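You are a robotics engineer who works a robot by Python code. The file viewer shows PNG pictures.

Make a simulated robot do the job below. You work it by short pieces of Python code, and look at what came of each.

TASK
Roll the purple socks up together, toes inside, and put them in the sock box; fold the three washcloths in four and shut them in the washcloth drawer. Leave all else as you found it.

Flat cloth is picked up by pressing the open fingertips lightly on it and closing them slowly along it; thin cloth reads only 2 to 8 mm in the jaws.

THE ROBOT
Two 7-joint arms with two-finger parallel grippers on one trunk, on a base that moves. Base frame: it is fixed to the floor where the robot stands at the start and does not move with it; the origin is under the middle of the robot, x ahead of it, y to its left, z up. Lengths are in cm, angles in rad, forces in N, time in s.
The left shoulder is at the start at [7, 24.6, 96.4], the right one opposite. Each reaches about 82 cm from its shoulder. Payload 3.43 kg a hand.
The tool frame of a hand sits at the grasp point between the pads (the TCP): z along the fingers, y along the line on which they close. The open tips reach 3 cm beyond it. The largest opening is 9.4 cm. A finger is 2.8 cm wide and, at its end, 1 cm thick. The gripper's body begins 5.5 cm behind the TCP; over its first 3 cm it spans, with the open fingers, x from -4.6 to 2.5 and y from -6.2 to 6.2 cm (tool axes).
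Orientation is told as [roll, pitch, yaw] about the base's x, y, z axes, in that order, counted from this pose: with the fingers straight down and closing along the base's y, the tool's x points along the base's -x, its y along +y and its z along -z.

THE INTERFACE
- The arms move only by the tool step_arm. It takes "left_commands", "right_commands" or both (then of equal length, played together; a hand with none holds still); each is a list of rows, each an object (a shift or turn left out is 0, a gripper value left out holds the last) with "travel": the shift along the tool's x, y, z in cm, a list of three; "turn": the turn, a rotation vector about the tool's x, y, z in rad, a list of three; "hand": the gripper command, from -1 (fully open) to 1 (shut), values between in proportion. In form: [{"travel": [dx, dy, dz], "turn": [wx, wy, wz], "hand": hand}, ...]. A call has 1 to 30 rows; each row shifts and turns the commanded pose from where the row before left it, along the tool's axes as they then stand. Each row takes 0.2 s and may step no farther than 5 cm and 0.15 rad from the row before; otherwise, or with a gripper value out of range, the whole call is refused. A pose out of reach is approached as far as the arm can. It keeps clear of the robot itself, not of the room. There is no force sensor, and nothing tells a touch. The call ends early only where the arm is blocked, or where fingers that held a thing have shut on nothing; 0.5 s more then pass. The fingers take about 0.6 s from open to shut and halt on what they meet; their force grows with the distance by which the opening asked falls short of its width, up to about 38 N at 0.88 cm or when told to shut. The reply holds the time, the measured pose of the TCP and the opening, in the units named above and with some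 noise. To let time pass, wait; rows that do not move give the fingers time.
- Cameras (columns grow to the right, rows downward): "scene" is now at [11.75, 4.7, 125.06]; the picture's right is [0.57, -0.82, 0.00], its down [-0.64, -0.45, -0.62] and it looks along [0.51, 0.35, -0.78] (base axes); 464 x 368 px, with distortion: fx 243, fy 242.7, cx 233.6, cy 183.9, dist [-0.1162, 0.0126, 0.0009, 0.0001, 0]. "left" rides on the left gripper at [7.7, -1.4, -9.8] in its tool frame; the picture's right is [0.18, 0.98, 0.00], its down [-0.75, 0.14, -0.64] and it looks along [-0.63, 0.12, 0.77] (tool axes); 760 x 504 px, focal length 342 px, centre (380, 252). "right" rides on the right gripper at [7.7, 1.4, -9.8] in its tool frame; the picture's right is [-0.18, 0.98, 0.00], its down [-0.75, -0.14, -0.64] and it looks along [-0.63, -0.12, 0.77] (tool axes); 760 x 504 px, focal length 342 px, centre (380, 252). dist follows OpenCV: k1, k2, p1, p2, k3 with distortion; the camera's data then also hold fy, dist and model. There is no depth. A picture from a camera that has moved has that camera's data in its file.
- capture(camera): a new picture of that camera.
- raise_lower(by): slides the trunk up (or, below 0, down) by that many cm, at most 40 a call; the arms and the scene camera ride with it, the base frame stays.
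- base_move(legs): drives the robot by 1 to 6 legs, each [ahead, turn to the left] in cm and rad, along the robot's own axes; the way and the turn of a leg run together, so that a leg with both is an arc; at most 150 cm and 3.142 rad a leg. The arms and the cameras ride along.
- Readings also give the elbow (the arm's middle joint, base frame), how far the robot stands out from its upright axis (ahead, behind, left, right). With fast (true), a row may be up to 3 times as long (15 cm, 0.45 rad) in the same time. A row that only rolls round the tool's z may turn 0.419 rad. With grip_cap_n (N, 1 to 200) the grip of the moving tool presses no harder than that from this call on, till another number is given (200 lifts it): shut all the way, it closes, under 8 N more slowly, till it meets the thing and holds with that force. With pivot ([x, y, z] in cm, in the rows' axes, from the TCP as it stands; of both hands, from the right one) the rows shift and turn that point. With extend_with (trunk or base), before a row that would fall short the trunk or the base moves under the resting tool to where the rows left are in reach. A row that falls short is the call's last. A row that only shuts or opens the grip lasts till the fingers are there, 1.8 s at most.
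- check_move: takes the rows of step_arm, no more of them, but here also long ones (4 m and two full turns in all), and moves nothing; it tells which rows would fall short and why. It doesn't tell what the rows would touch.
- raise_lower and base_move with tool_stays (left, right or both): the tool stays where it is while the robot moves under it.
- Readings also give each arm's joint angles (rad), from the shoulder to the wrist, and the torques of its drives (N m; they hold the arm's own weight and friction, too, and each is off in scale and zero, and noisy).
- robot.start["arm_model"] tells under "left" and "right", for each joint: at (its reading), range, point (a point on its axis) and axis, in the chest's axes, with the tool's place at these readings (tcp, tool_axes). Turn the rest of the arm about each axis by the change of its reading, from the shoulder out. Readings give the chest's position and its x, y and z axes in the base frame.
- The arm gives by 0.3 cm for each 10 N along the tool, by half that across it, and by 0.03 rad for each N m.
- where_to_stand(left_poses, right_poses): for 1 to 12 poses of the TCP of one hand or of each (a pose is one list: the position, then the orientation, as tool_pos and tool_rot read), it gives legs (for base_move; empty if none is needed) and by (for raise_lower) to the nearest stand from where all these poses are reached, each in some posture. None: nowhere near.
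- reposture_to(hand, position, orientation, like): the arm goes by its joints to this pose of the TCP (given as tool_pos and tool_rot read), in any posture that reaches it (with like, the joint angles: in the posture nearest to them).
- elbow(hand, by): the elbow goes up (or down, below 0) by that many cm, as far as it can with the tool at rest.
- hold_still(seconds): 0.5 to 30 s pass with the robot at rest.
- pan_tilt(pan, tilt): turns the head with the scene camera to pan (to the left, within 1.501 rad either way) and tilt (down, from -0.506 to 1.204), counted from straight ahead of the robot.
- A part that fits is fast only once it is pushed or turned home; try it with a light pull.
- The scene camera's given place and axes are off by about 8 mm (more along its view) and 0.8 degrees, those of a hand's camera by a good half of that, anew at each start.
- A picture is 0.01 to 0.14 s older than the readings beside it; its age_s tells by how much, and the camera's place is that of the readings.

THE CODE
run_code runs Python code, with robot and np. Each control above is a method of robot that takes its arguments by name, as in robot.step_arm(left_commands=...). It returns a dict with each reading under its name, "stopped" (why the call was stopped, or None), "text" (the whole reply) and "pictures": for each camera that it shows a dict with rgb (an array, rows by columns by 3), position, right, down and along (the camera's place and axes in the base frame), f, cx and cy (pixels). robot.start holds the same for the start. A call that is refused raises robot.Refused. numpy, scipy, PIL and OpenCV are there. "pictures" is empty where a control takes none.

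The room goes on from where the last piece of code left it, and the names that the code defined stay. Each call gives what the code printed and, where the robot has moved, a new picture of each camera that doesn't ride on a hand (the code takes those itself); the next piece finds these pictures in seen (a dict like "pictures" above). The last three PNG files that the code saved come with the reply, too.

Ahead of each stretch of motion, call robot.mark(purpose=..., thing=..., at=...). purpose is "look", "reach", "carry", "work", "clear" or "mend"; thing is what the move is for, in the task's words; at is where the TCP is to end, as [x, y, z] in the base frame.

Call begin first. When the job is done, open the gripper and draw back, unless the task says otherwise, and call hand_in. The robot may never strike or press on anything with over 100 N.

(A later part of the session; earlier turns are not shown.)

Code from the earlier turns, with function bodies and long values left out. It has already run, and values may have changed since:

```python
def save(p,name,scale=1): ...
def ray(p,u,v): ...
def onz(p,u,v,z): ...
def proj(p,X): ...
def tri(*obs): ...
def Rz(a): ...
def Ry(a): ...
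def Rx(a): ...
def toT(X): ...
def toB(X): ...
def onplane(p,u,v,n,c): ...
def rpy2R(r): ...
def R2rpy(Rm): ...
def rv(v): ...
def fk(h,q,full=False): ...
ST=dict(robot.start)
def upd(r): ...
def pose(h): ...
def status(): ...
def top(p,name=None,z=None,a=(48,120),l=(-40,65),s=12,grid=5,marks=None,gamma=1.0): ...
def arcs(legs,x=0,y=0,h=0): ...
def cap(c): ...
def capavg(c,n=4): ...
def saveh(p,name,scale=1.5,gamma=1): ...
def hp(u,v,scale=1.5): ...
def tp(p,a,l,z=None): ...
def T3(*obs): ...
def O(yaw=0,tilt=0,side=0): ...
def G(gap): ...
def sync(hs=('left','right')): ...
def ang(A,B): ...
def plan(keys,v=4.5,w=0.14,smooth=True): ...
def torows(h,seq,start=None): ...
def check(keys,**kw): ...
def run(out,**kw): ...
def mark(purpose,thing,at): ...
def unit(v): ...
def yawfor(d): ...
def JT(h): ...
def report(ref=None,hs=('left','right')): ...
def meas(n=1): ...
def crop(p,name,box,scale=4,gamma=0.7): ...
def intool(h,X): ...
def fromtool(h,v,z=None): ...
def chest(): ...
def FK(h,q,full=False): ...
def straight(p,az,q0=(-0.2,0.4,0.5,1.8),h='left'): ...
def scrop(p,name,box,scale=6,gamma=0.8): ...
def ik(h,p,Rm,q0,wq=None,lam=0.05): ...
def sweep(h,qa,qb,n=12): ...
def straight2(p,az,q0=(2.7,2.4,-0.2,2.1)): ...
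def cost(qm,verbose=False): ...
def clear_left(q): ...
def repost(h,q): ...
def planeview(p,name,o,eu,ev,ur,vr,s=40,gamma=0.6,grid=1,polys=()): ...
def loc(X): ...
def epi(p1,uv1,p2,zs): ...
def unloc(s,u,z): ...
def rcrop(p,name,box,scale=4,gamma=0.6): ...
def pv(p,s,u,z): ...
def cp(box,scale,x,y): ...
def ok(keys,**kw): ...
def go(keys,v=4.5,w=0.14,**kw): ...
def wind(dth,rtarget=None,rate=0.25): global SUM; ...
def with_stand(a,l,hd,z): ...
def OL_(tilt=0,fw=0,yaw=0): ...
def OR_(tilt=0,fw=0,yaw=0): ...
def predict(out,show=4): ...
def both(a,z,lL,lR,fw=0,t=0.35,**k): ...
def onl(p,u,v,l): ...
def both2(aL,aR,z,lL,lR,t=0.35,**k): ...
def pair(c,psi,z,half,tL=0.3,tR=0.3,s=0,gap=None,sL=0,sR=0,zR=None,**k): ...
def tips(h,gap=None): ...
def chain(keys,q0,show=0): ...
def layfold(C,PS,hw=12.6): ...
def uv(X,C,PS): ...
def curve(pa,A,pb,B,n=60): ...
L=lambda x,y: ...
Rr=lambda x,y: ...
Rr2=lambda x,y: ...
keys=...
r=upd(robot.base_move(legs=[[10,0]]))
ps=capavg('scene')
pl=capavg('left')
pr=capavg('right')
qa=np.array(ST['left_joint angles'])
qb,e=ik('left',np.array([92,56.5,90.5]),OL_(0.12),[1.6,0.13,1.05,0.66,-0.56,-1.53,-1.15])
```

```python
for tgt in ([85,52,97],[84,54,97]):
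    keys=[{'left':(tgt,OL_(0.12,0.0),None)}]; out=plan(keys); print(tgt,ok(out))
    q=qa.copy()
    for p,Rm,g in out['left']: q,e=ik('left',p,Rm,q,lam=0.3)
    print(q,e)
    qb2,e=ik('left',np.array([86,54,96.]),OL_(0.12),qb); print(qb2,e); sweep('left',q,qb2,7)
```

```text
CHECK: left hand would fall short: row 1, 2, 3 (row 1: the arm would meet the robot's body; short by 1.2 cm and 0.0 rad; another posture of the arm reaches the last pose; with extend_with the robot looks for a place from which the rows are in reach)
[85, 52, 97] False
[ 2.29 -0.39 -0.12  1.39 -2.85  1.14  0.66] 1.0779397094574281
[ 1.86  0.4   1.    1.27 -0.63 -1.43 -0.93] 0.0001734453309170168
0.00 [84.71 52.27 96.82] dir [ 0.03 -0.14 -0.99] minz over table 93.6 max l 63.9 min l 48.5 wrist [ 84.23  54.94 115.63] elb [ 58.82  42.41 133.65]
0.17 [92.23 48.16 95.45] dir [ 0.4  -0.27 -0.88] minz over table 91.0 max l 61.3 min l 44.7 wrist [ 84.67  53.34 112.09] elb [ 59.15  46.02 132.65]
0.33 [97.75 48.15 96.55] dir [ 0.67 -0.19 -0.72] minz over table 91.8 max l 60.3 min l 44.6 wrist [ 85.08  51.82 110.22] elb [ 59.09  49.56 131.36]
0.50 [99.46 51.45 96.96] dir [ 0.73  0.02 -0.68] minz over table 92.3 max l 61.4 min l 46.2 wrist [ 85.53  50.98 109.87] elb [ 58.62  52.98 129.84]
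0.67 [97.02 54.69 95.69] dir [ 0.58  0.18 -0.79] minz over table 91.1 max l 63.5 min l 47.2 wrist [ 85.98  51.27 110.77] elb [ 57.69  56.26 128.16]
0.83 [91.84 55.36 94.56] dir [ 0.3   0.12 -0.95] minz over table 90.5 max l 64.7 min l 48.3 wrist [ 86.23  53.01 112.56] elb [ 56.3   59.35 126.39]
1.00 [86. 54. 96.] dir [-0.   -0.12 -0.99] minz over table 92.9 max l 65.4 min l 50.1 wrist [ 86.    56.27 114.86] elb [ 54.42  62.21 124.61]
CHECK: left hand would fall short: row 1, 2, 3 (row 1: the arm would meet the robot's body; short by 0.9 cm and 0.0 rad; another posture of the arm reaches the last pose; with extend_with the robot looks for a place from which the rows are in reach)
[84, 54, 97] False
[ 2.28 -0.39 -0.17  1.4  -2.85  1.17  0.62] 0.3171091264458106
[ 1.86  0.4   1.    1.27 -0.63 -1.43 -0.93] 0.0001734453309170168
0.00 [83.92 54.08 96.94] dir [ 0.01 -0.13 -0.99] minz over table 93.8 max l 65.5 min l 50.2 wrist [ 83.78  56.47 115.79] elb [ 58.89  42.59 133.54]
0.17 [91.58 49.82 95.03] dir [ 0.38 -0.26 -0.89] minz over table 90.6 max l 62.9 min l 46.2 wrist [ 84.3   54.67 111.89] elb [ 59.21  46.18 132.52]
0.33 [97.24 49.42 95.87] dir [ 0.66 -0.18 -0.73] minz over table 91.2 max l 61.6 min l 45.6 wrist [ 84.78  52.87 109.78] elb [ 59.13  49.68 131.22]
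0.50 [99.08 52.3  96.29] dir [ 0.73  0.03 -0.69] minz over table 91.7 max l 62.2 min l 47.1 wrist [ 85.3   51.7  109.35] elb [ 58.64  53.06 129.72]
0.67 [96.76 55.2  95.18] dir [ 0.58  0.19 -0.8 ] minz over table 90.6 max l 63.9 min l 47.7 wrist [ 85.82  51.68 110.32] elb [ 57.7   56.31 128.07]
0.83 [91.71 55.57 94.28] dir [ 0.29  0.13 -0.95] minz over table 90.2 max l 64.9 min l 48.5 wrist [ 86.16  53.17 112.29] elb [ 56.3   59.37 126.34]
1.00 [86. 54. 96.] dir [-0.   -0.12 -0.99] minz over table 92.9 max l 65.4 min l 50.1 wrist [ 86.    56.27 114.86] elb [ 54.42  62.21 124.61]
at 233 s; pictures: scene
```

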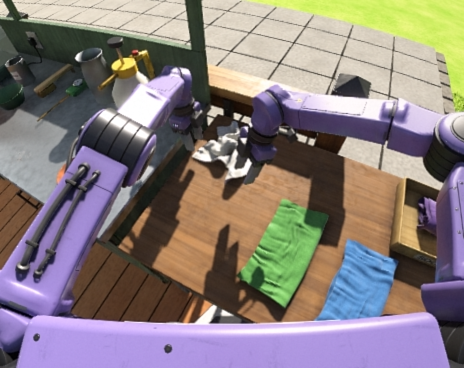

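```python
for tgt,t,fw in (([87,53,95],0.35,0.3),([87,53,95],0.4,0.5),([86,53,95],0.3,0.6)):
    keys=[{'left':([91.5,55.5,92.5],OL_(0.3,0.15),None)},{'left':(tgt,OL_(t,fw),None)}]; out=plan(keys); print(tgt,t,fw,ok(out))
    q=qa.copy()
    for p,Rm,g in out['left']: q,e=ik('left',p,Rm,q,lam=0.3)
    print(q,e)
    qb2,e=ik('left',np.array([91,56.5,92.]),OL_(0.12),qb); print(qb2,e); sweep('left',q,qb2,7)
```

```text
[87, 53, 95] 0.35 0.3 True
[ 2.22 -0.25 -0.11  1.44 -2.45  1.    0.28] 0.0030706249483187253
[ 1.67  0.21  1.04  0.82 -0.57 -1.51 -1.11] 6.308864835884716e-05
0.00 [87. 53. 95.] dir [ 0.28 -0.34 -0.9 ] minz over table 90.8 max l 66.5 min l 50.6 wrist [ 81.73  59.52 112.05] elb [ 58.87  46.61 132.98]
0.17 [95.31 50.56 94.79] dir [ 0.58 -0.28 -0.77] minz over table 90.1 max l 63.7 min l 47.3 wrist [ 84.38  55.89 109.38] elb [ 59.57  48.76 130.85]
0.33 [100.73  51.23  95.72] dir [ 0.74 -0.1  -0.66] minz over table 91.1 max l 62.5 min l 46.9 wrist [ 86.57  53.1  108.26] elb [ 59.97  50.81 128.62]
0.50 [102.3   54.07  95.59] dir [ 0.73  0.12 -0.67] minz over table 90.9 max l 63.0 min l 48.0 wrist [ 88.43  51.72 108.37] elb [ 60.08  52.75 126.33]
0.67 [100.24  56.64  93.9 ] dir [ 0.54  0.24 -0.81] minz over table 89.3 max l 64.7 min l 48.8 wrist [ 89.92  52.15 109.21] elb [ 59.88  54.62 124.01]
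0.83 [95.91 57.26 92.1 ] dir [ 0.27  0.14 -0.95] minz over table 88.1 max l 66.4 min l 50.2 wrist [ 90.86  54.54 110.21] elb [ 59.37  56.41 121.71]
1.00 [91.  56.5 92. ] dir [-0.   -0.12 -0.99] minz over table 88.9 max l 67.9 min l 52.6 wrist [ 91.    58.77 110.86] elb [ 58.55  58.13 119.46]
[87, 53, 95] 0.4 0.5 True
[ 2.26 -0.08  0.02  1.56 -2.28  0.79  0.03] 0.0033288550698078808
[ 1.67  0.21  1.04  0.82 -0.57 -1.51 -1.11] 6.308864835884716e-05
0.00 [87. 53. 95.] dir [ 0.44 -0.39 -0.81] minz over table 90.4 max l 66.9 min l 50.5 wrist [ 78.61  60.4  110.36] elb [ 56.94  50.91 134.18]
0.17 [94.5  52.46 95.36] dir [ 0.65 -0.24 -0.72] minz over table 90.6 max l 65.2 min l 49.0 wrist [ 82.1   57.   109.02] elb [ 57.87  52.34 131.8 ]
0.33 [99.06 53.74 95.93] dir [ 0.74 -0.04 -0.67] minz over table 91.3 max l 64.3 min l 49.1 wrist [ 85.    54.4  108.69] elb [ 58.54  53.66 129.35]
0.50 [100.28  55.89  95.46] dir [ 0.68  0.15 -0.72] minz over table 90.7 max l 64.6 min l 49.5 wrist [ 87.39  53.08 109.13] elb [ 58.94  54.88 126.87]
0.67 [98.6 57.4 93.9] dir [ 0.49  0.21 -0.84] minz over table 89.4 max l 65.7 min l 49.9 wrist [ 89.27  53.33 109.94] elb [ 59.07  56.03 124.37]
0.83 [95.1  57.42 92.35] dir [ 0.24  0.11 -0.96] minz over table 88.5 max l 66.8 min l 50.8 wrist [ 90.53  55.26 110.66] elb [ 58.94  57.11 121.9 ]
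1.00 [91.  56.5 92. ] dir [-0.   -0.12 -0.99] minz over table 88.9 max l 67.9 min l 52.6 wrist [ 91.    58.77 110.86] elb [ 58.55  58.13 119.46]
[86, 53, 95] 0.3 0.6 True
[ 2.31  0.04  0.13  1.71 -2.1   0.49 -0.12] 0.005179064064005873
[ 1.67  0.21  1.04  0.82 -0.57 -1.51 -1.11] 6.308864835884716e-05
0.00 [86. 53. 95.] dir [ 0.54 -0.3  -0.79] minz over table 90.3 max l 66.1 min l 50.2 wrist [ 75.76  58.62 109.98] elb [ 54.77  53.24 135.64]
0.17 [92.54 53.49 95.46] dir [ 0.66 -0.13 -0.74] minz over table 90.8 max l 65.1 min l 49.3 wrist [ 79.9   55.89 109.45] elb [ 56.12  54.32 133.09]
0.33 [96.46 54.75 95.77] dir [ 0.69  0.05 -0.73] minz over table 91.1 max l 64.5 min l 49.3 wrist [ 83.43  53.83 109.56] elb [ 57.18  55.27 130.44]
0.50 [97.7  56.23 95.26] dir [ 0.6   0.18 -0.78] minz over table 90.6 max l 64.7 min l 49.6 wrist [ 86.36  52.88 110.13] elb [ 57.95  56.12 127.73]
0.67 [96.68 57.12 94.  ] dir [ 0.42  0.2  -0.88] minz over table 89.6 max l 65.5 min l 49.9 wrist [ 88.67  53.34 110.81] elb [ 58.43  56.88 124.97]
0.83 [94.18 57.08 92.68] dir [ 0.21  0.09 -0.97] minz over table 88.9 max l 66.6 min l 50.9 wrist [ 90.27  55.33 111.19] elb [ 58.63  57.54 122.21]
1.00 [91.  56.5 92. ] dir [-0.   -0.12 -0.99] minz over table 88.9 max l 67.9 min l 52.6 wrist [ 91.    58.77 110.86] elb [ 58.55  58.13 119.46]
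at 233 s; pictures: scene
```

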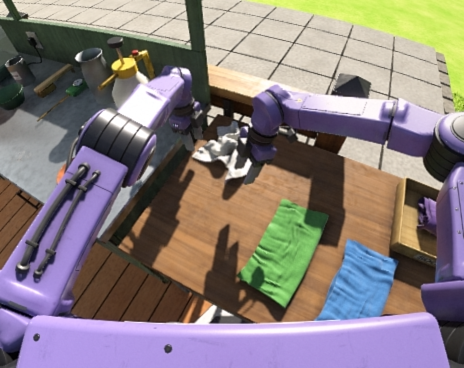

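```python
print('NL',T3((pl,*hp(609,602)),(pr,*hp(876,399))), toT(onz(pl,*hp(609,602),82.8)))
print('near edge',[toT(onz(pl,*hp(*x),82.9)) for x in ((619,540),(626,470))],'left edge',[toT(onz(pl,*hp(*x),83)) for x in ((570,580),(520,555),(475,535))])
pr_old=pr
mark('mend','white washcloth',[91,56.5,92])
go([{'left':([91.5,55.5,92.5],OL_(0.3,0.15),None)},{'left':([87,53,95],OL_(0.4,0.5),None)}])
sweep('left',ST['left_joint angles'],qb2,7)
```

```text
NL (array([90.11, 57.8 , 82.49]), [0.3, 0.3]) [90.41 57.96 82.8 ]
near edge [array([90.34, 55.77, 82.9 ]), array([90.41, 52.7 , 82.9 ])] left edge [array([91.77, 57.58, 83.  ]), array([93.6 , 57.05, 83.  ]), array([95.34, 56.63, 83.  ])]
left at [86.94 52.89 95.04] err [-0.06 -0.11  0.04] rot err 0.002 gap 4.09 q [2.257, -0.099, 0.0, 1.56, -2.246, 0.81, 0.005]
0.00 [86.96 52.97 95.1 ] dir [ 0.44 -0.39 -0.81] minz over table 90.5 max l 66.8 min l 50.5 wrist [ 78.54  60.34 110.46] elb [ 57.06  50.26 134.21]
0.17 [94.38 52.27 95.26] dir [ 0.65 -0.24 -0.72] minz over table 90.5 max l 65.0 min l 48.8 wrist [ 82.03  56.83 108.96] elb [ 57.98  51.79 131.84]
0.33 [98.94 53.4  95.74] dir [ 0.74 -0.04 -0.67] minz over table 91.1 max l 64.0 min l 48.7 wrist [ 84.94  54.14 108.56] elb [ 58.63  53.21 129.4 ]
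0.50 [100.2   55.48  95.28] dir [ 0.68  0.14 -0.72] minz over table 90.6 max l 64.2 min l 49.2 wrist [ 87.34  52.76 108.99] elb [ 59.    54.53 126.91]
0.67 [98.56 57.02 93.79] dir [ 0.49  0.21 -0.85] minz over table 89.3 max l 65.4 min l 49.5 wrist [ 89.23  53.02 109.85] elb [ 59.1   55.77 124.42]
0.83 [95.08 57.16 92.33] dir [ 0.24  0.11 -0.96] minz over table 88.4 max l 66.5 min l 50.6 wrist [ 90.49  55.04 110.65] elb [ 58.93  56.95 121.94]
1.00 [90.95 56.45 92.06] dir [ 0.   -0.12 -0.99] minz over table 88.9 max l 67.8 min l 52.5 wrist [ 90.94  58.7  110.93] elb [ 58.48  58.06 119.5 ]
at 235 s; pictures: scene
```

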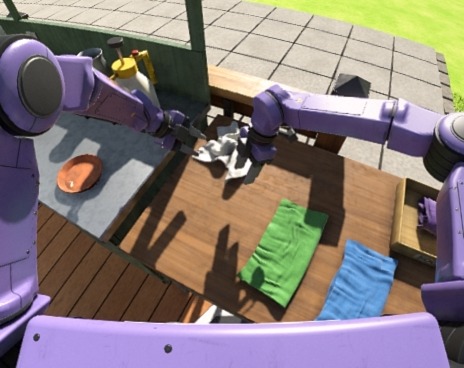

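```python
pl_old=capavg('left')
qb2,e=ik('left',np.array([91.5,56,92.]),OL_(0.0),qb); print(qb2,e)
r=repost('left',qb2)
pl=capavg('left');pr=capavg('right');ps=capavg('scene')
saveh(pl_old,'l.png',gamma=1.1); crop(pr,'r.png',(600,430,900,730),scale=5,gamma=1.3); scrop(ps,'s.png',(180,110,290,200),scale=10,gamma=1.3)
```

```text
[ 1.69  0.16  0.98  0.83 -0.65 -1.48 -1.03] 8.101694397258251e-05
left at [91.52 55.97 91.96] err [ 0.02 -0.03 -0.04] rot err 0.005 gap 4.09 q [1.684, 0.159, 1.002, 0.831, -0.668, -1.491, -1.025] asked [ 1.69  0.16  0.98  0.83 -0.65 -1.48 -1.03] stopped None t 238.0
at 238 s; pictures: scene, l.png, r.png, s.png
```

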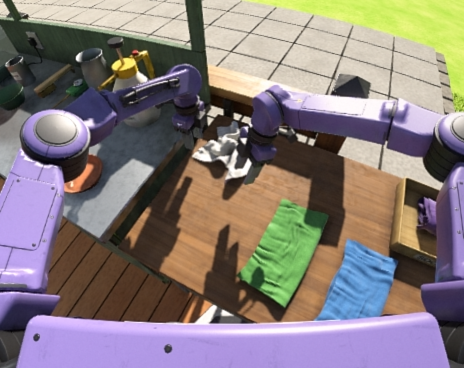

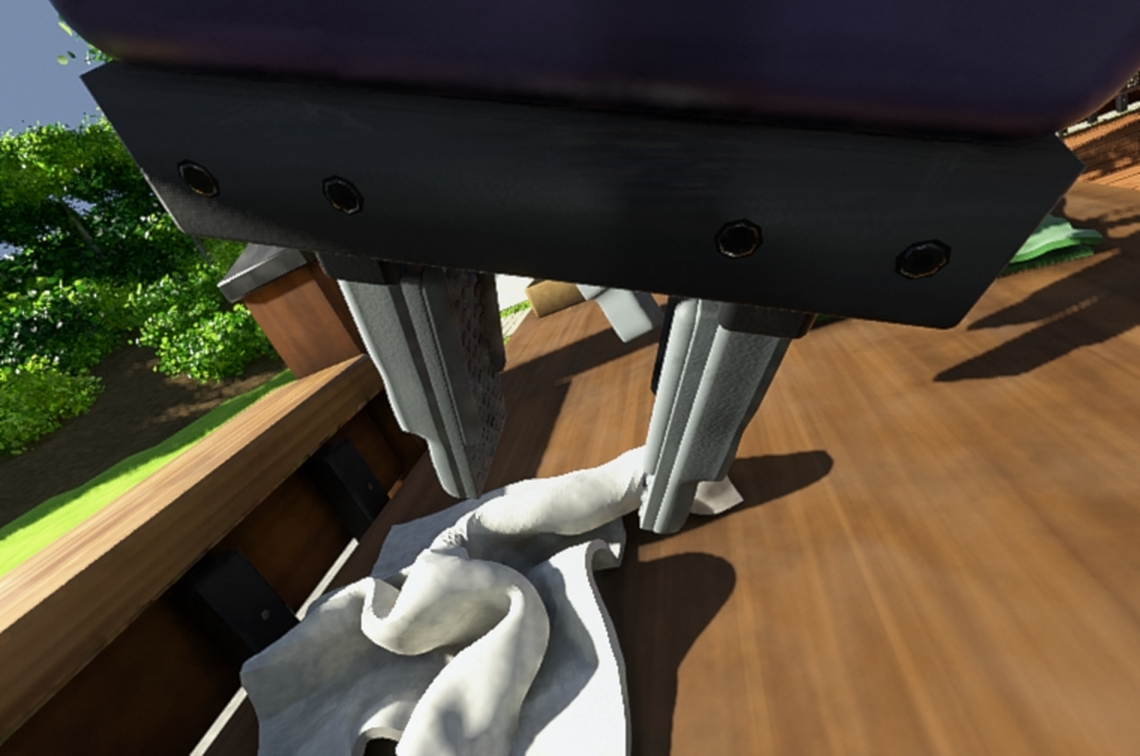

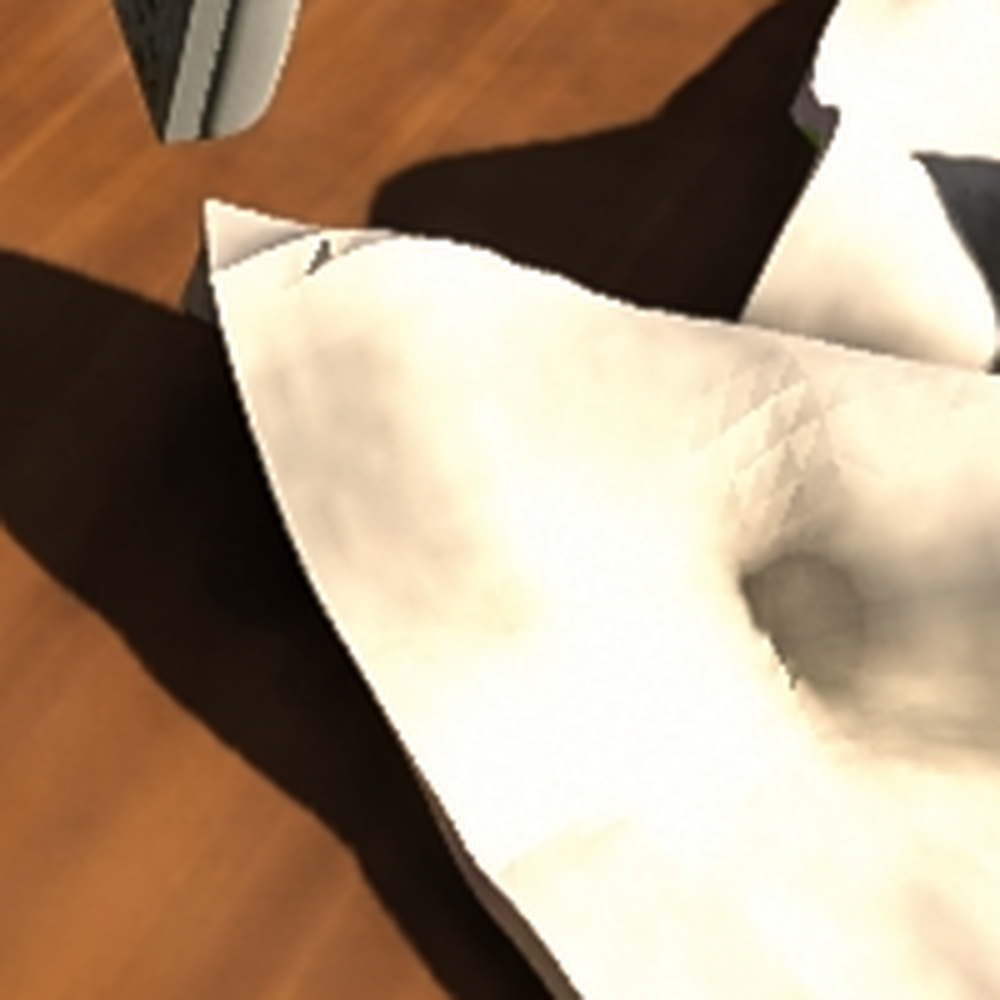

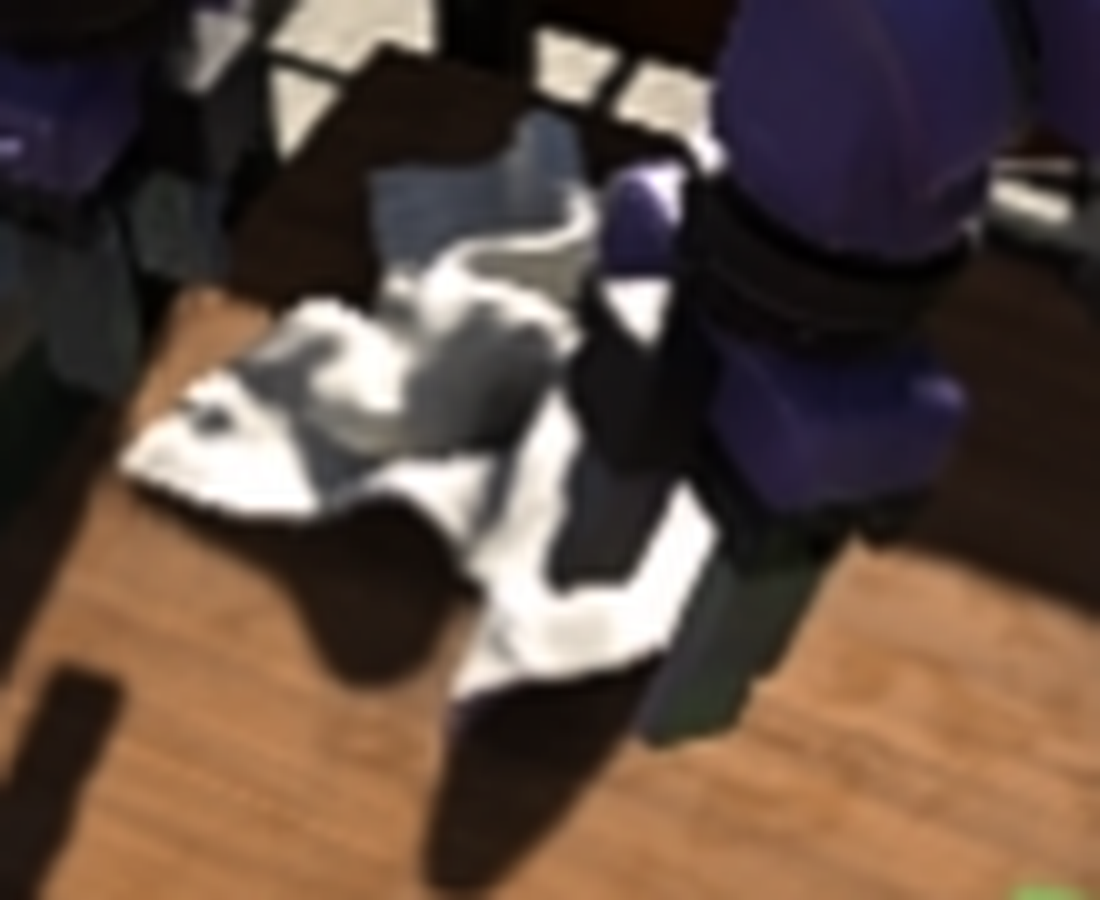

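```python
mark('reach','white washcloth',[92.8,55.9,85.1])
r=upd(robot.raise_lower(by=-3.5)); sync(); status()
go([{'left':([92.8,55.9,86.6],OL_(0.0),4.1),'n':2}])
pl=capavg('left'); saveh(pl,'l.png',gamma=1.1); print(tips('left'))
top(pl,'t.png',z=82.7,a=(85,102),l=(46,62),s=45,grid=1,gamma=1.0)
```

```text
left [91.5  55.98 88.52] [ 0.    0.01 -1.57] gap 4.09 q [1.684, 0.162, 1.011, 0.836, -0.677, -1.497, -1.018] elb [ 59.15  56.95 116.5 ]
right [86.01 35.85 90.47] [ 0.   -0.3   2.47] gap 4.6 q [1.721, 0.454, 1.206, 1.524, 1.625, 1.335, 1.676] elb [ 84.37   0.6  117.8 ]
t 239.3 base [38.25 17.09] 0.455 chest [ 38.5   17.1  114.71] out [71.0, 27.0, 35.0, 42.0] stopped None
left at [92.77 55.91 86.57] err [-0.03  0.01 -0.03] rot err 0.009 gap 4.09 q [1.599, 0.073, 1.023, 0.642, -0.649, -1.524, -1.087]
[array([90.71, 57.18, 83.57]), array([94.8 , 57.19, 83.55])]
at 240 s; pictures: scene, l.png, t.png
```

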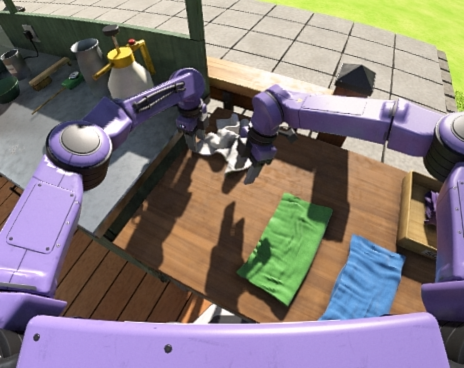

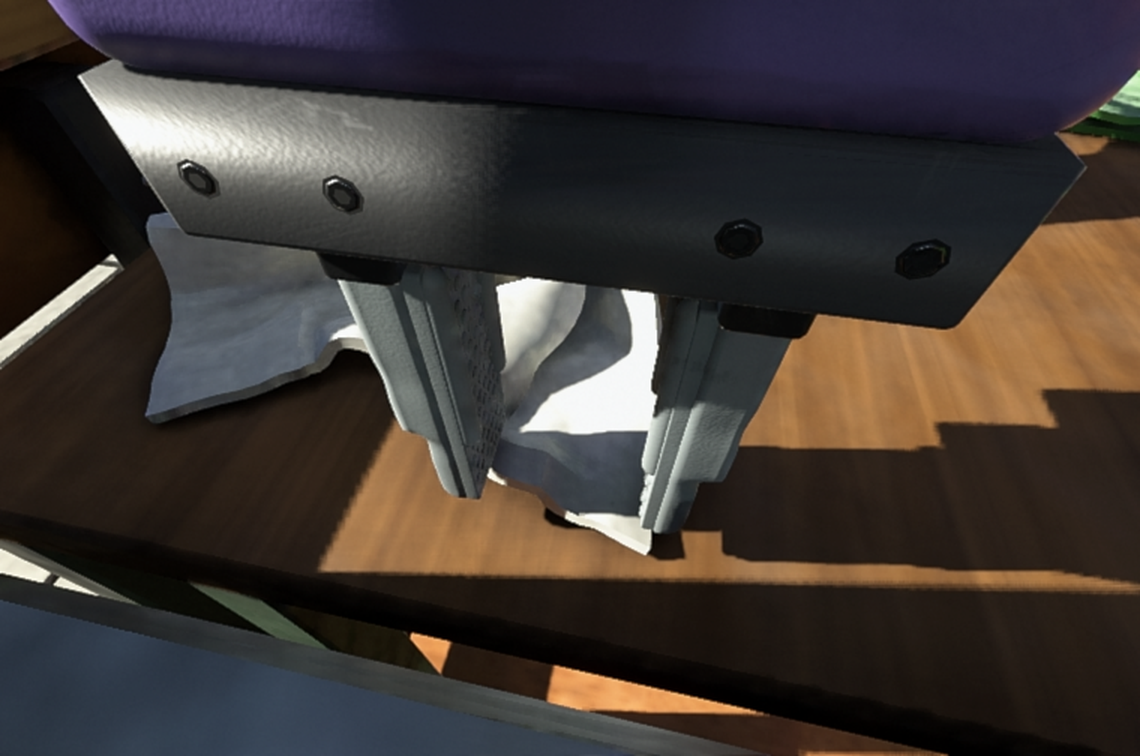

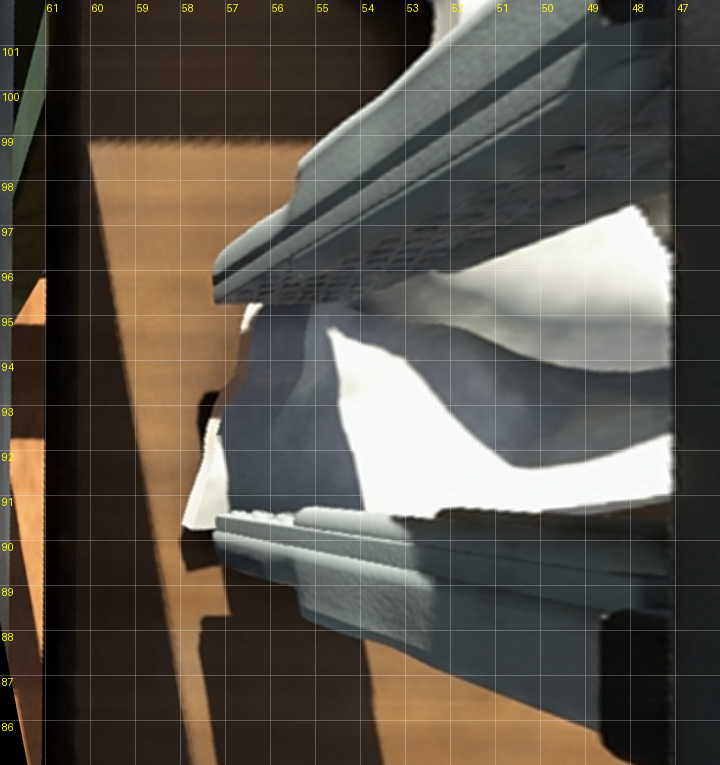

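```python
go([{'left':([92.95,55.7,85.1],None,None),'n':3},{'left':(None,None,0.0),'n':8},{'left':(None,None,0.0),'n':1}])
pl=capavg('left'); saveh(pl,'l.png',gamma=0.9)
```

```text
left at [93.   55.67 85.35] err [ 0.05 -0.03  0.25] rot err 0.005 gap 0.71 q [1.566, 0.045, 1.016, 0.59, -0.653, -1.506, -1.112]
at 248 s; pictures: scene, l.png
```

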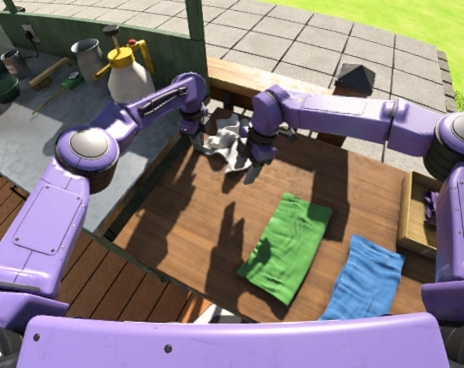

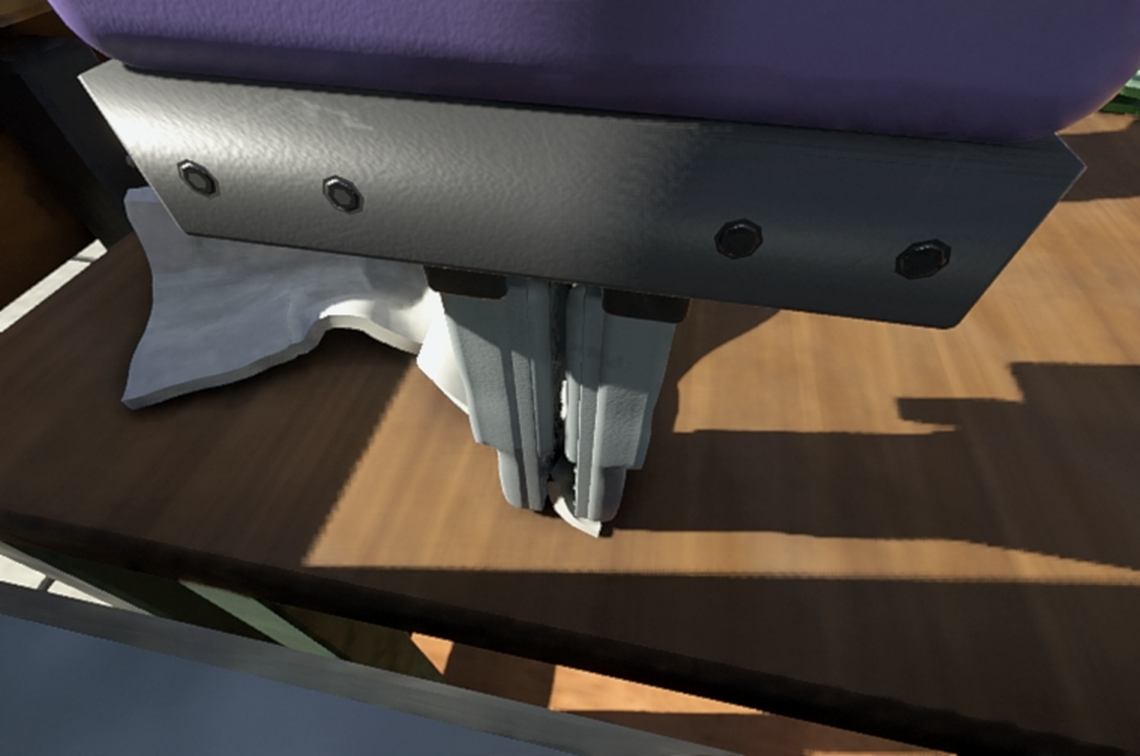

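```python
mark('carry','white washcloth',[71,54,88])
go([{'left':([89.5,55.7,87.3],OL_(0.05),None),'right':([85,34,92.5],None,None),'n':3},{'left':([71,54,88],OL_(0.25,0,0.45),None),'right':([84,31,94],OR_(0.3,0,0.7),None),'v':2.8}])
ps=capavg('scene');pl=capavg('left');pr=capavg('right')
top(ps,'s.png',a=(50,115),l=(-20,65),s=12,gamma=1.2); saveh(pl,'l.png',gamma=1.1);saveh(pr,'r.png',gamma=1.2)
```

```text
left at [71.06 54.03 88.02] err [0.06 0.03 0.02] rot err 0.009 gap 0.44 q [2.053, 0.89, 0.761, 1.979, -0.97, -1.028, -0.482]
right at [84.08 31.02 93.95] err [ 0.08  0.02 -0.05] rot err 0.005 gap 4.6 q [1.829, 0.667, 1.201, 1.82, 1.573, 1.302, 1.976]
at 251 s; pictures: scene, s.png, l.png, r.png
```

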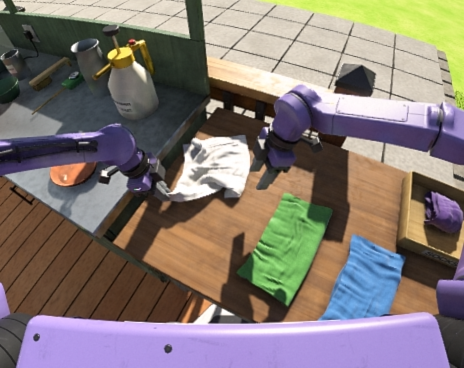

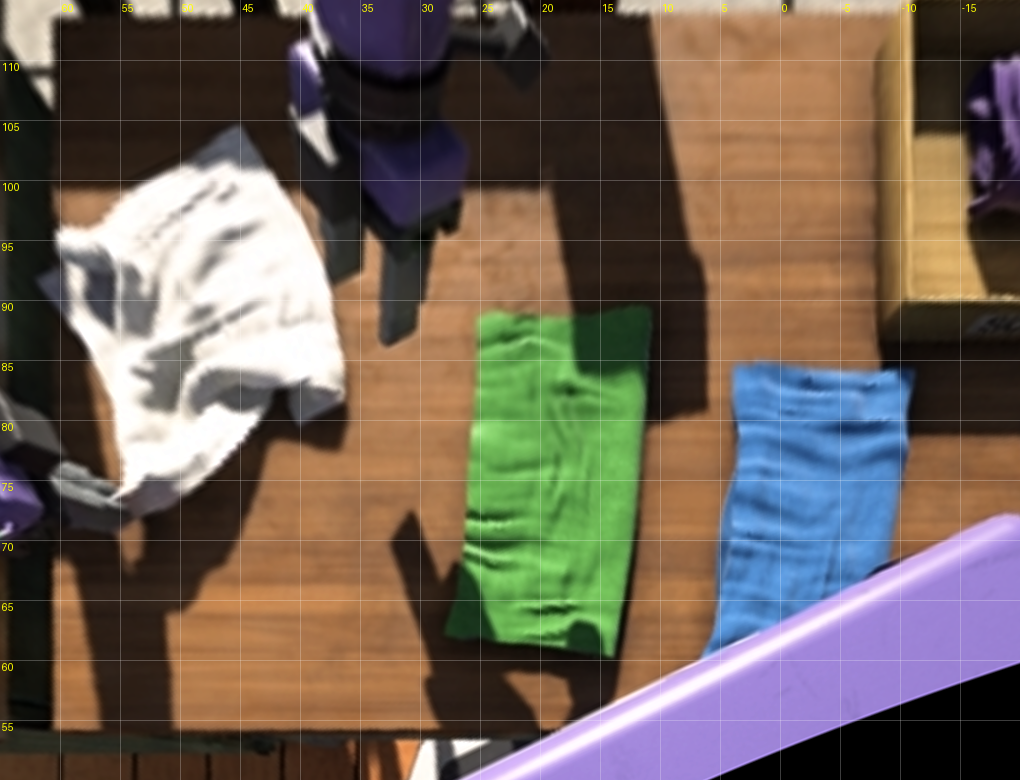

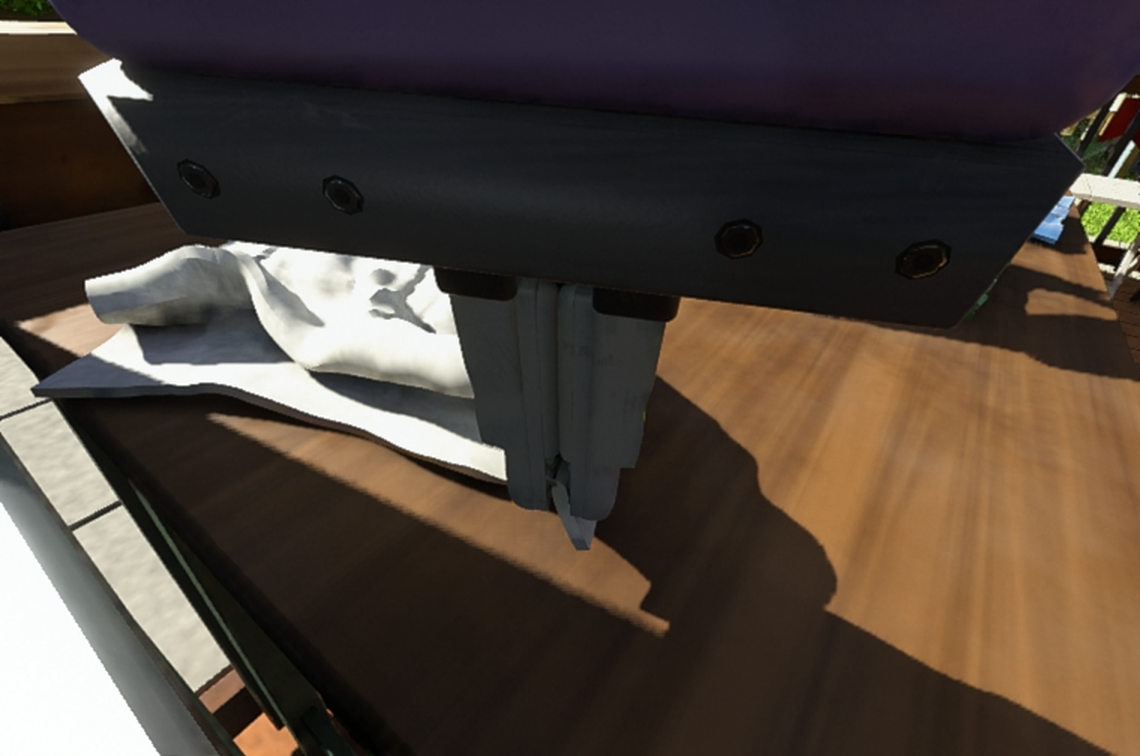

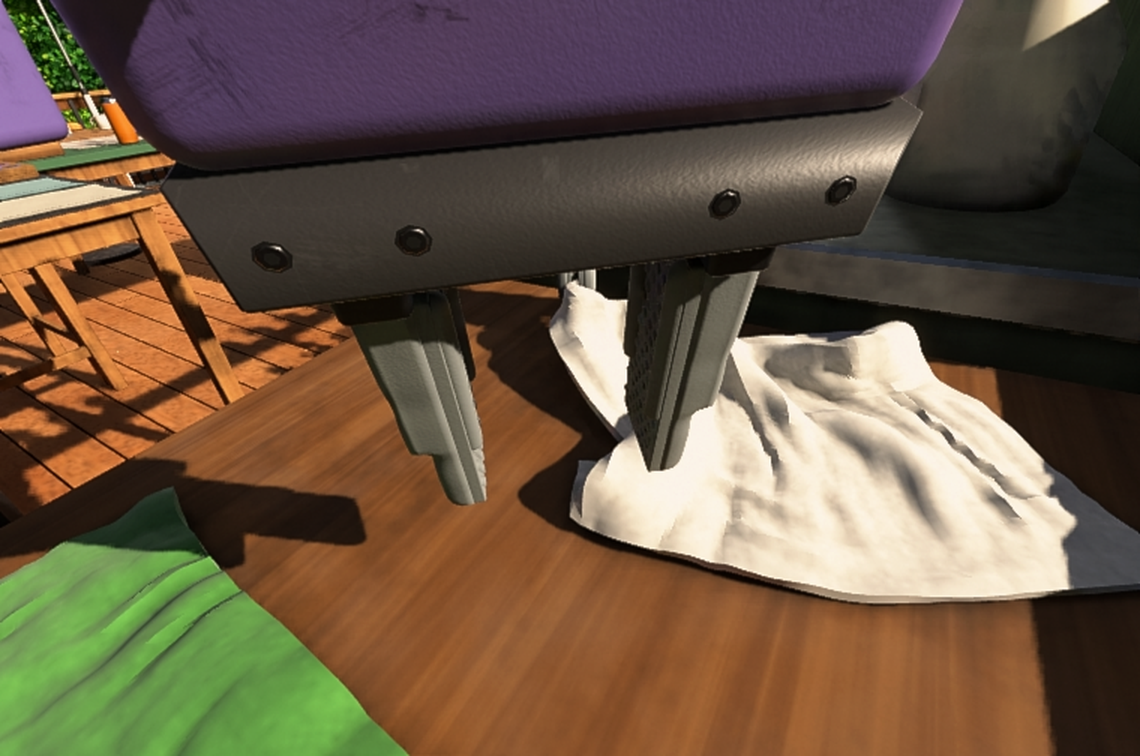

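```python
pr=capavg('right',8);ps=capavg('scene',12)
crop(pr,'r.png',(520,380,760,600),scale=7,gamma=2.2); scrop(ps,'s.png',(200,165,260,215),scale=18,gamma=1.8)
```

```text
at 251 s; pictures: r.png, s.png
```

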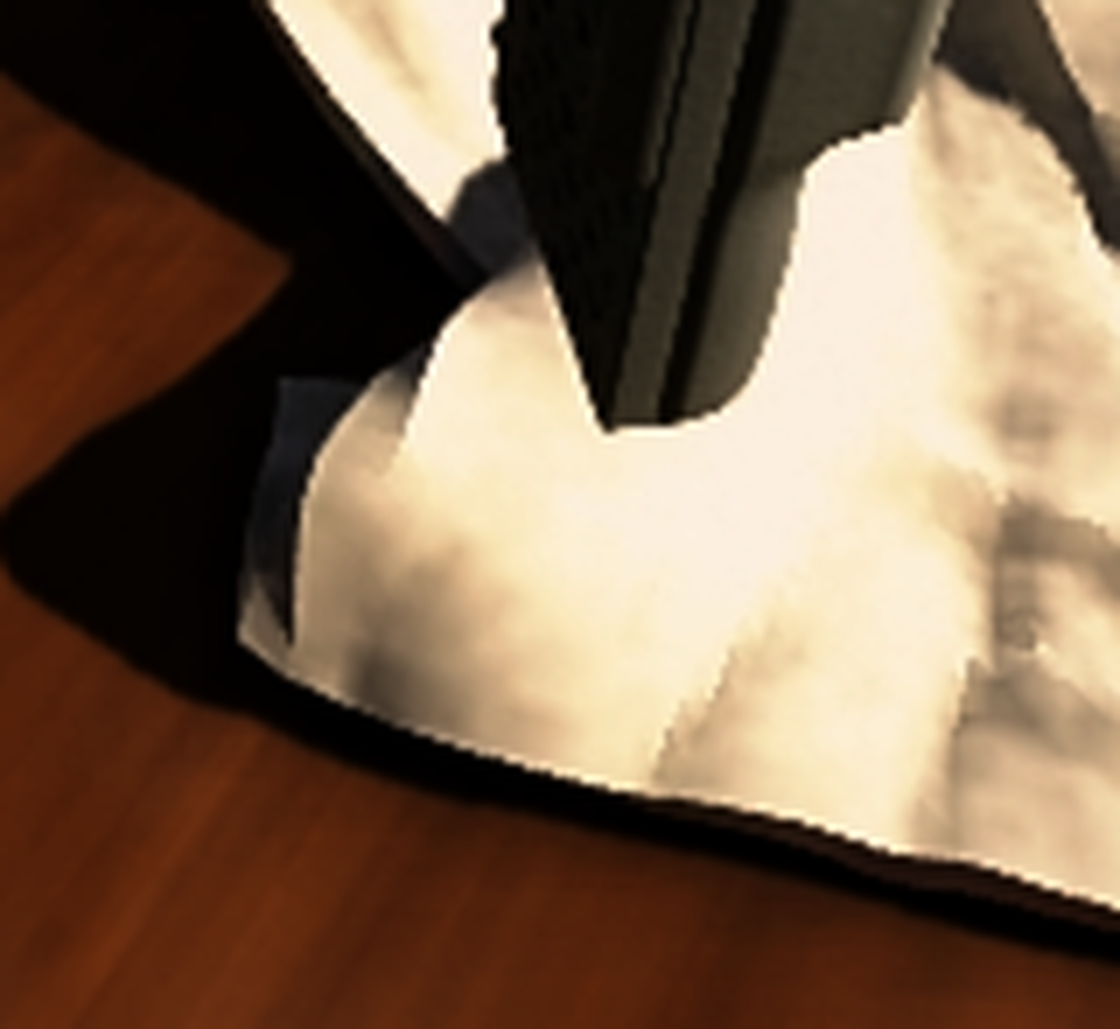

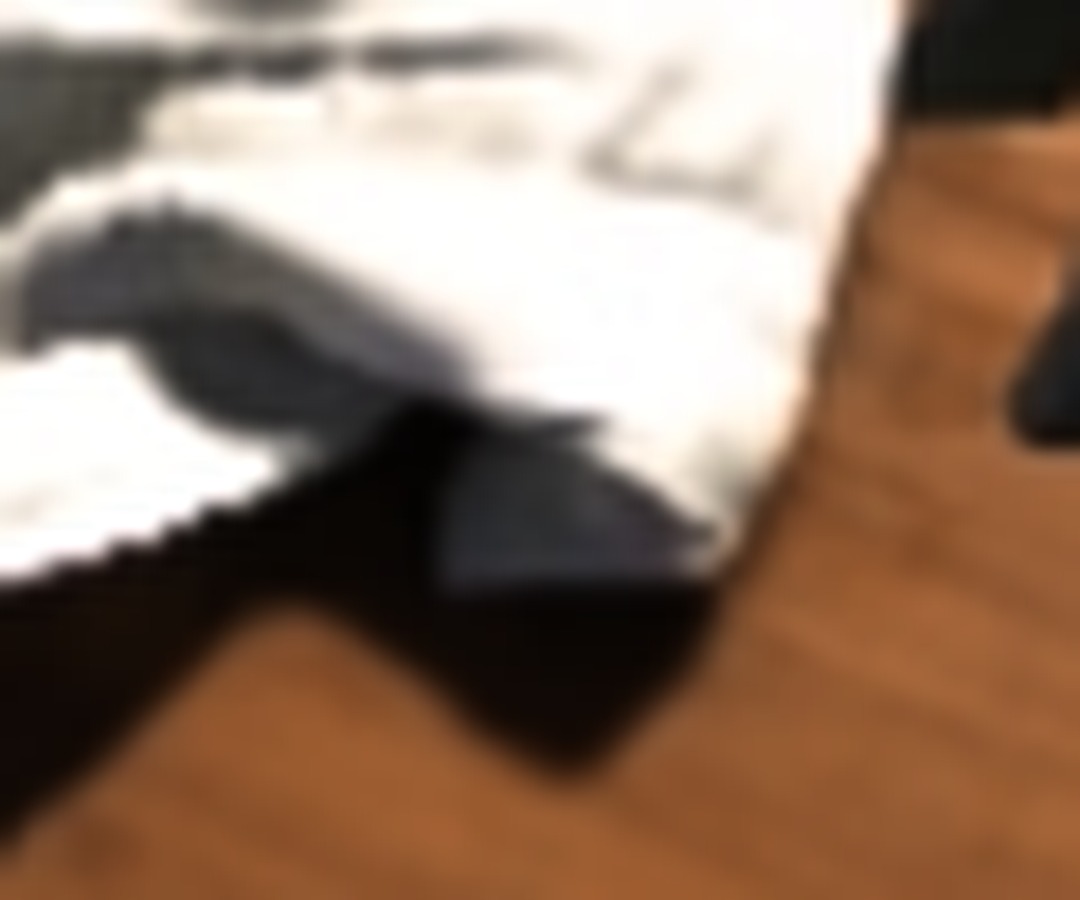

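```python
Rc=lambda x,y:hp(520+x/7*1.5-0.5,380+y/7*1.5-0.5); Sc=lambda x,y:(200+x/18-.5,165+y/18-.5)
print('bend',T3((pr,*Rc(240,640)),(ps,*Sc(718,572))))
print('corner',T3((pr,*Rc(280,378)),(ps,*Sc(440,592))), toT(onz(pr,*Rc(280,378),82.4)),toT(onz(ps,*Sc(440,592),82.4)))
for z in (83,83.5,84,84.5): print(z,'bend',toT(onz(pr,*Rc(240,640),z)),toT(onz(ps,*Sc(718,572),z)),'crest',toT(onz(pr,*Rc(310,480),z)),toT(onz(pr,*Rc(450,310),z)))
print('shadow tip',toT(onz(pr,*Rc(5,540),82)),toT(onz(ps,*Sc(565,780),82)))
print(toT(pr['position']))
```

```text
bend (array([80.93, 35.77, 83.24]), [0.27, 0.27])
corner (array([79.07, 39.76, 82.53]), [0.23, 0.23]) [78.94 39.62 82.4 ] [79.29 40.   82.4 ]
83 bend [80.76 35.64 83.  ] [81.23 36.07 83.  ] crest [80.33 37.84 83.  ] [80.46 40.92 83.  ]
83.5 bend [81.   35.27 83.5 ] [80.96 35.96 83.5 ] crest [80.58 37.41 83.5 ] [80.71 40.4  83.5 ]
84 bend [81.24 34.9  84.  ] [80.7  35.85 84.  ] crest [80.84 36.98 84.  ] [80.96 39.88 84.  ]
84.5 bend [81.49 34.53 84.5 ] [80.44 35.73 84.5 ] crest [81.09 36.55 84.5 ] [81.21 39.37 84.5 ]
shadow tip [77.31 36.4  82.  ] [77.35 36.84 82.  ]
[ 89.54  22.29 101.04]
at 251 s; pictures: none, as the robot has not moved
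```

```python
mark('work','white washcloth',[79.4,38.9,85.2])
go([{'right':([79.3,37.8,88.5],OR_(0.15,0,0.0),0.3)},{'right':([79.2,38.8,86.6],None,None),'n':2}])
pr=capavg('right',6); saveh(pr,'r.png',gamma=1.3); top(pr,'t.png',z=82.5,a=(72,88),l=(30,48),s=45,grid=1,gamma=1.3)
```

```text
right at [79.25 38.83 86.56] err [ 0.05  0.03 -0.04] rot err 0.003 gap 0.21 q [1.569, 0.347, 1.311, 1.702, 1.101, 1.381, 3.002]
at 253 s; pictures: scene, r.png, t.png
```

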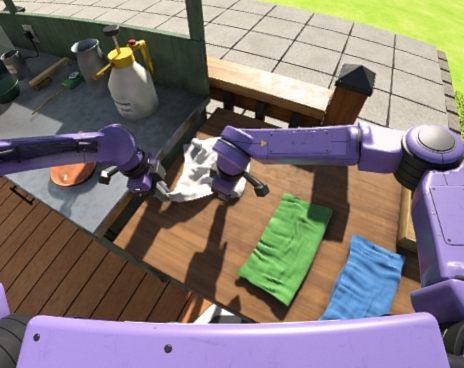

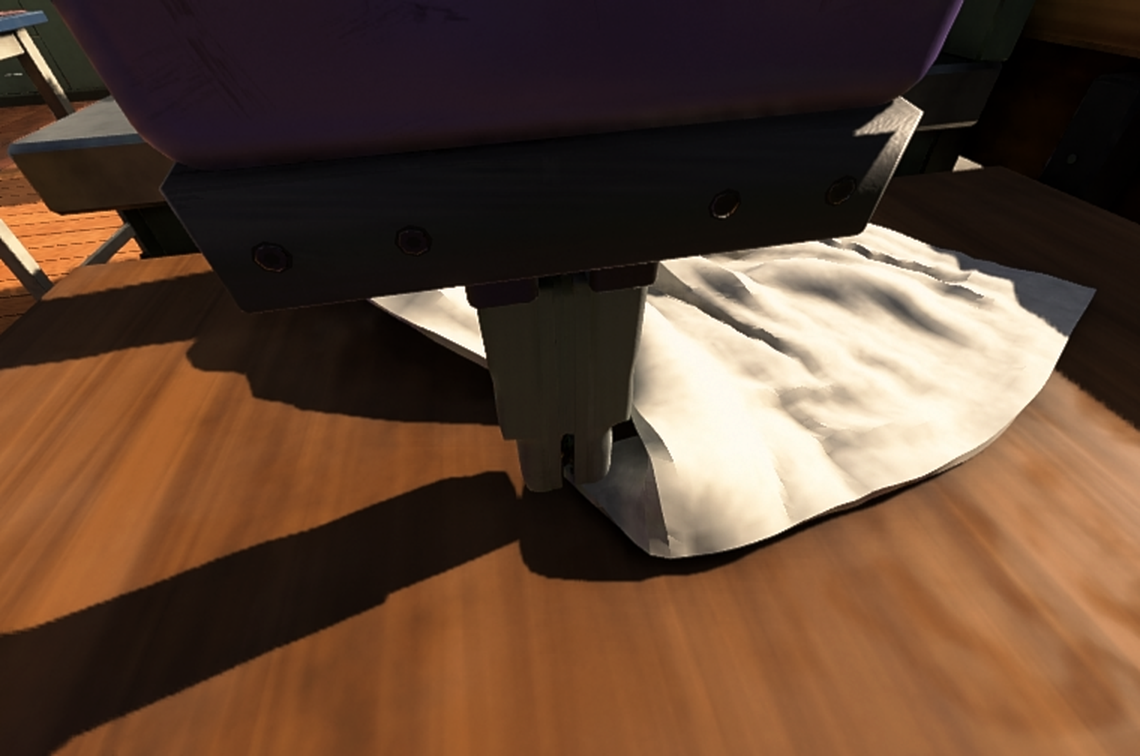

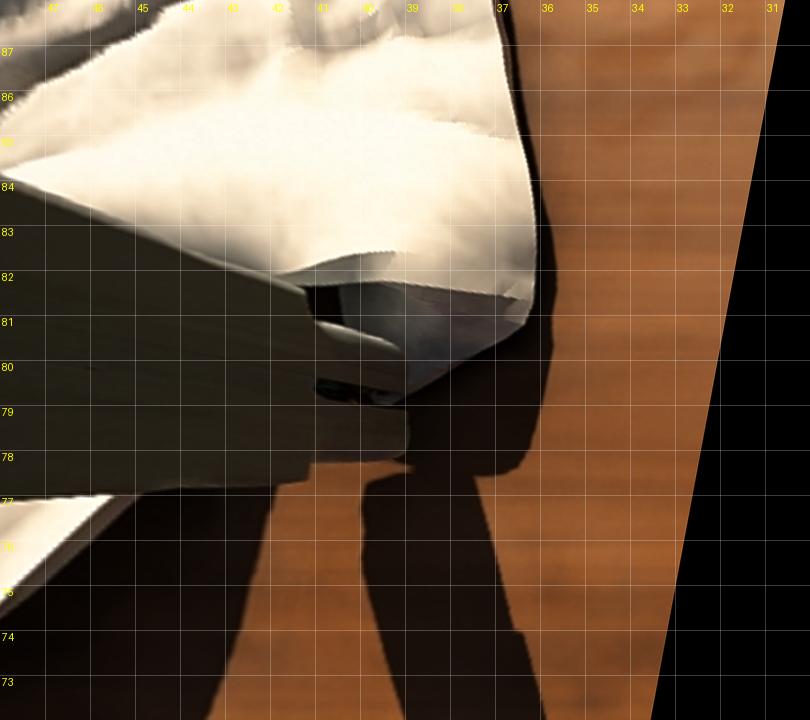

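```python
go([{'right':([79.85,39.1,85.9],OR_(0.15,0,0.05),None),'n':1},{'right':([79.9,39.1,85.2],None,None),'n':2},
    {'right':([77.6,38.0,85.2],OR_(0.15,0,0.3),None),'n':3},{'right':([75.8,35.2,85.2],OR_(0.15,0,0.7),None),'n':4},{'right':([75.2,32.3,85.2],OR_(0.15,0,0.95),None),'n':3}])
go([{'right':([76.5,32.0,88.5],OR_(0.3,0,0.6),4.1),'n':4}])
pr=capavg('right',6); ps=capavg('scene'); saveh(pr,'r.png',gamma=1.2); top(pr,'t.png',z=82.5,a=(68,90),l=(25,49),s=36,grid=1,gamma=1.2); top(ps,'s.png',a=(50,115),l=(-20,65),s=12,gamma=1.2)
```

```text
right at [75.21 32.52 85.44] err [0.01 0.22 0.24] rot err 0.007 gap 0.23 q [1.628, 0.483, 1.208, 1.92, 1.227, 1.314, 2.107]
right at [76.51 32.06 88.45] err [ 0.01  0.06 -0.05] rot err 0.005 gap 4.07 q [1.592, 0.651, 1.309, 1.998, 1.26, 1.243, 2.388]
at 258 s; pictures: scene, r.png, t.png, s.png
```

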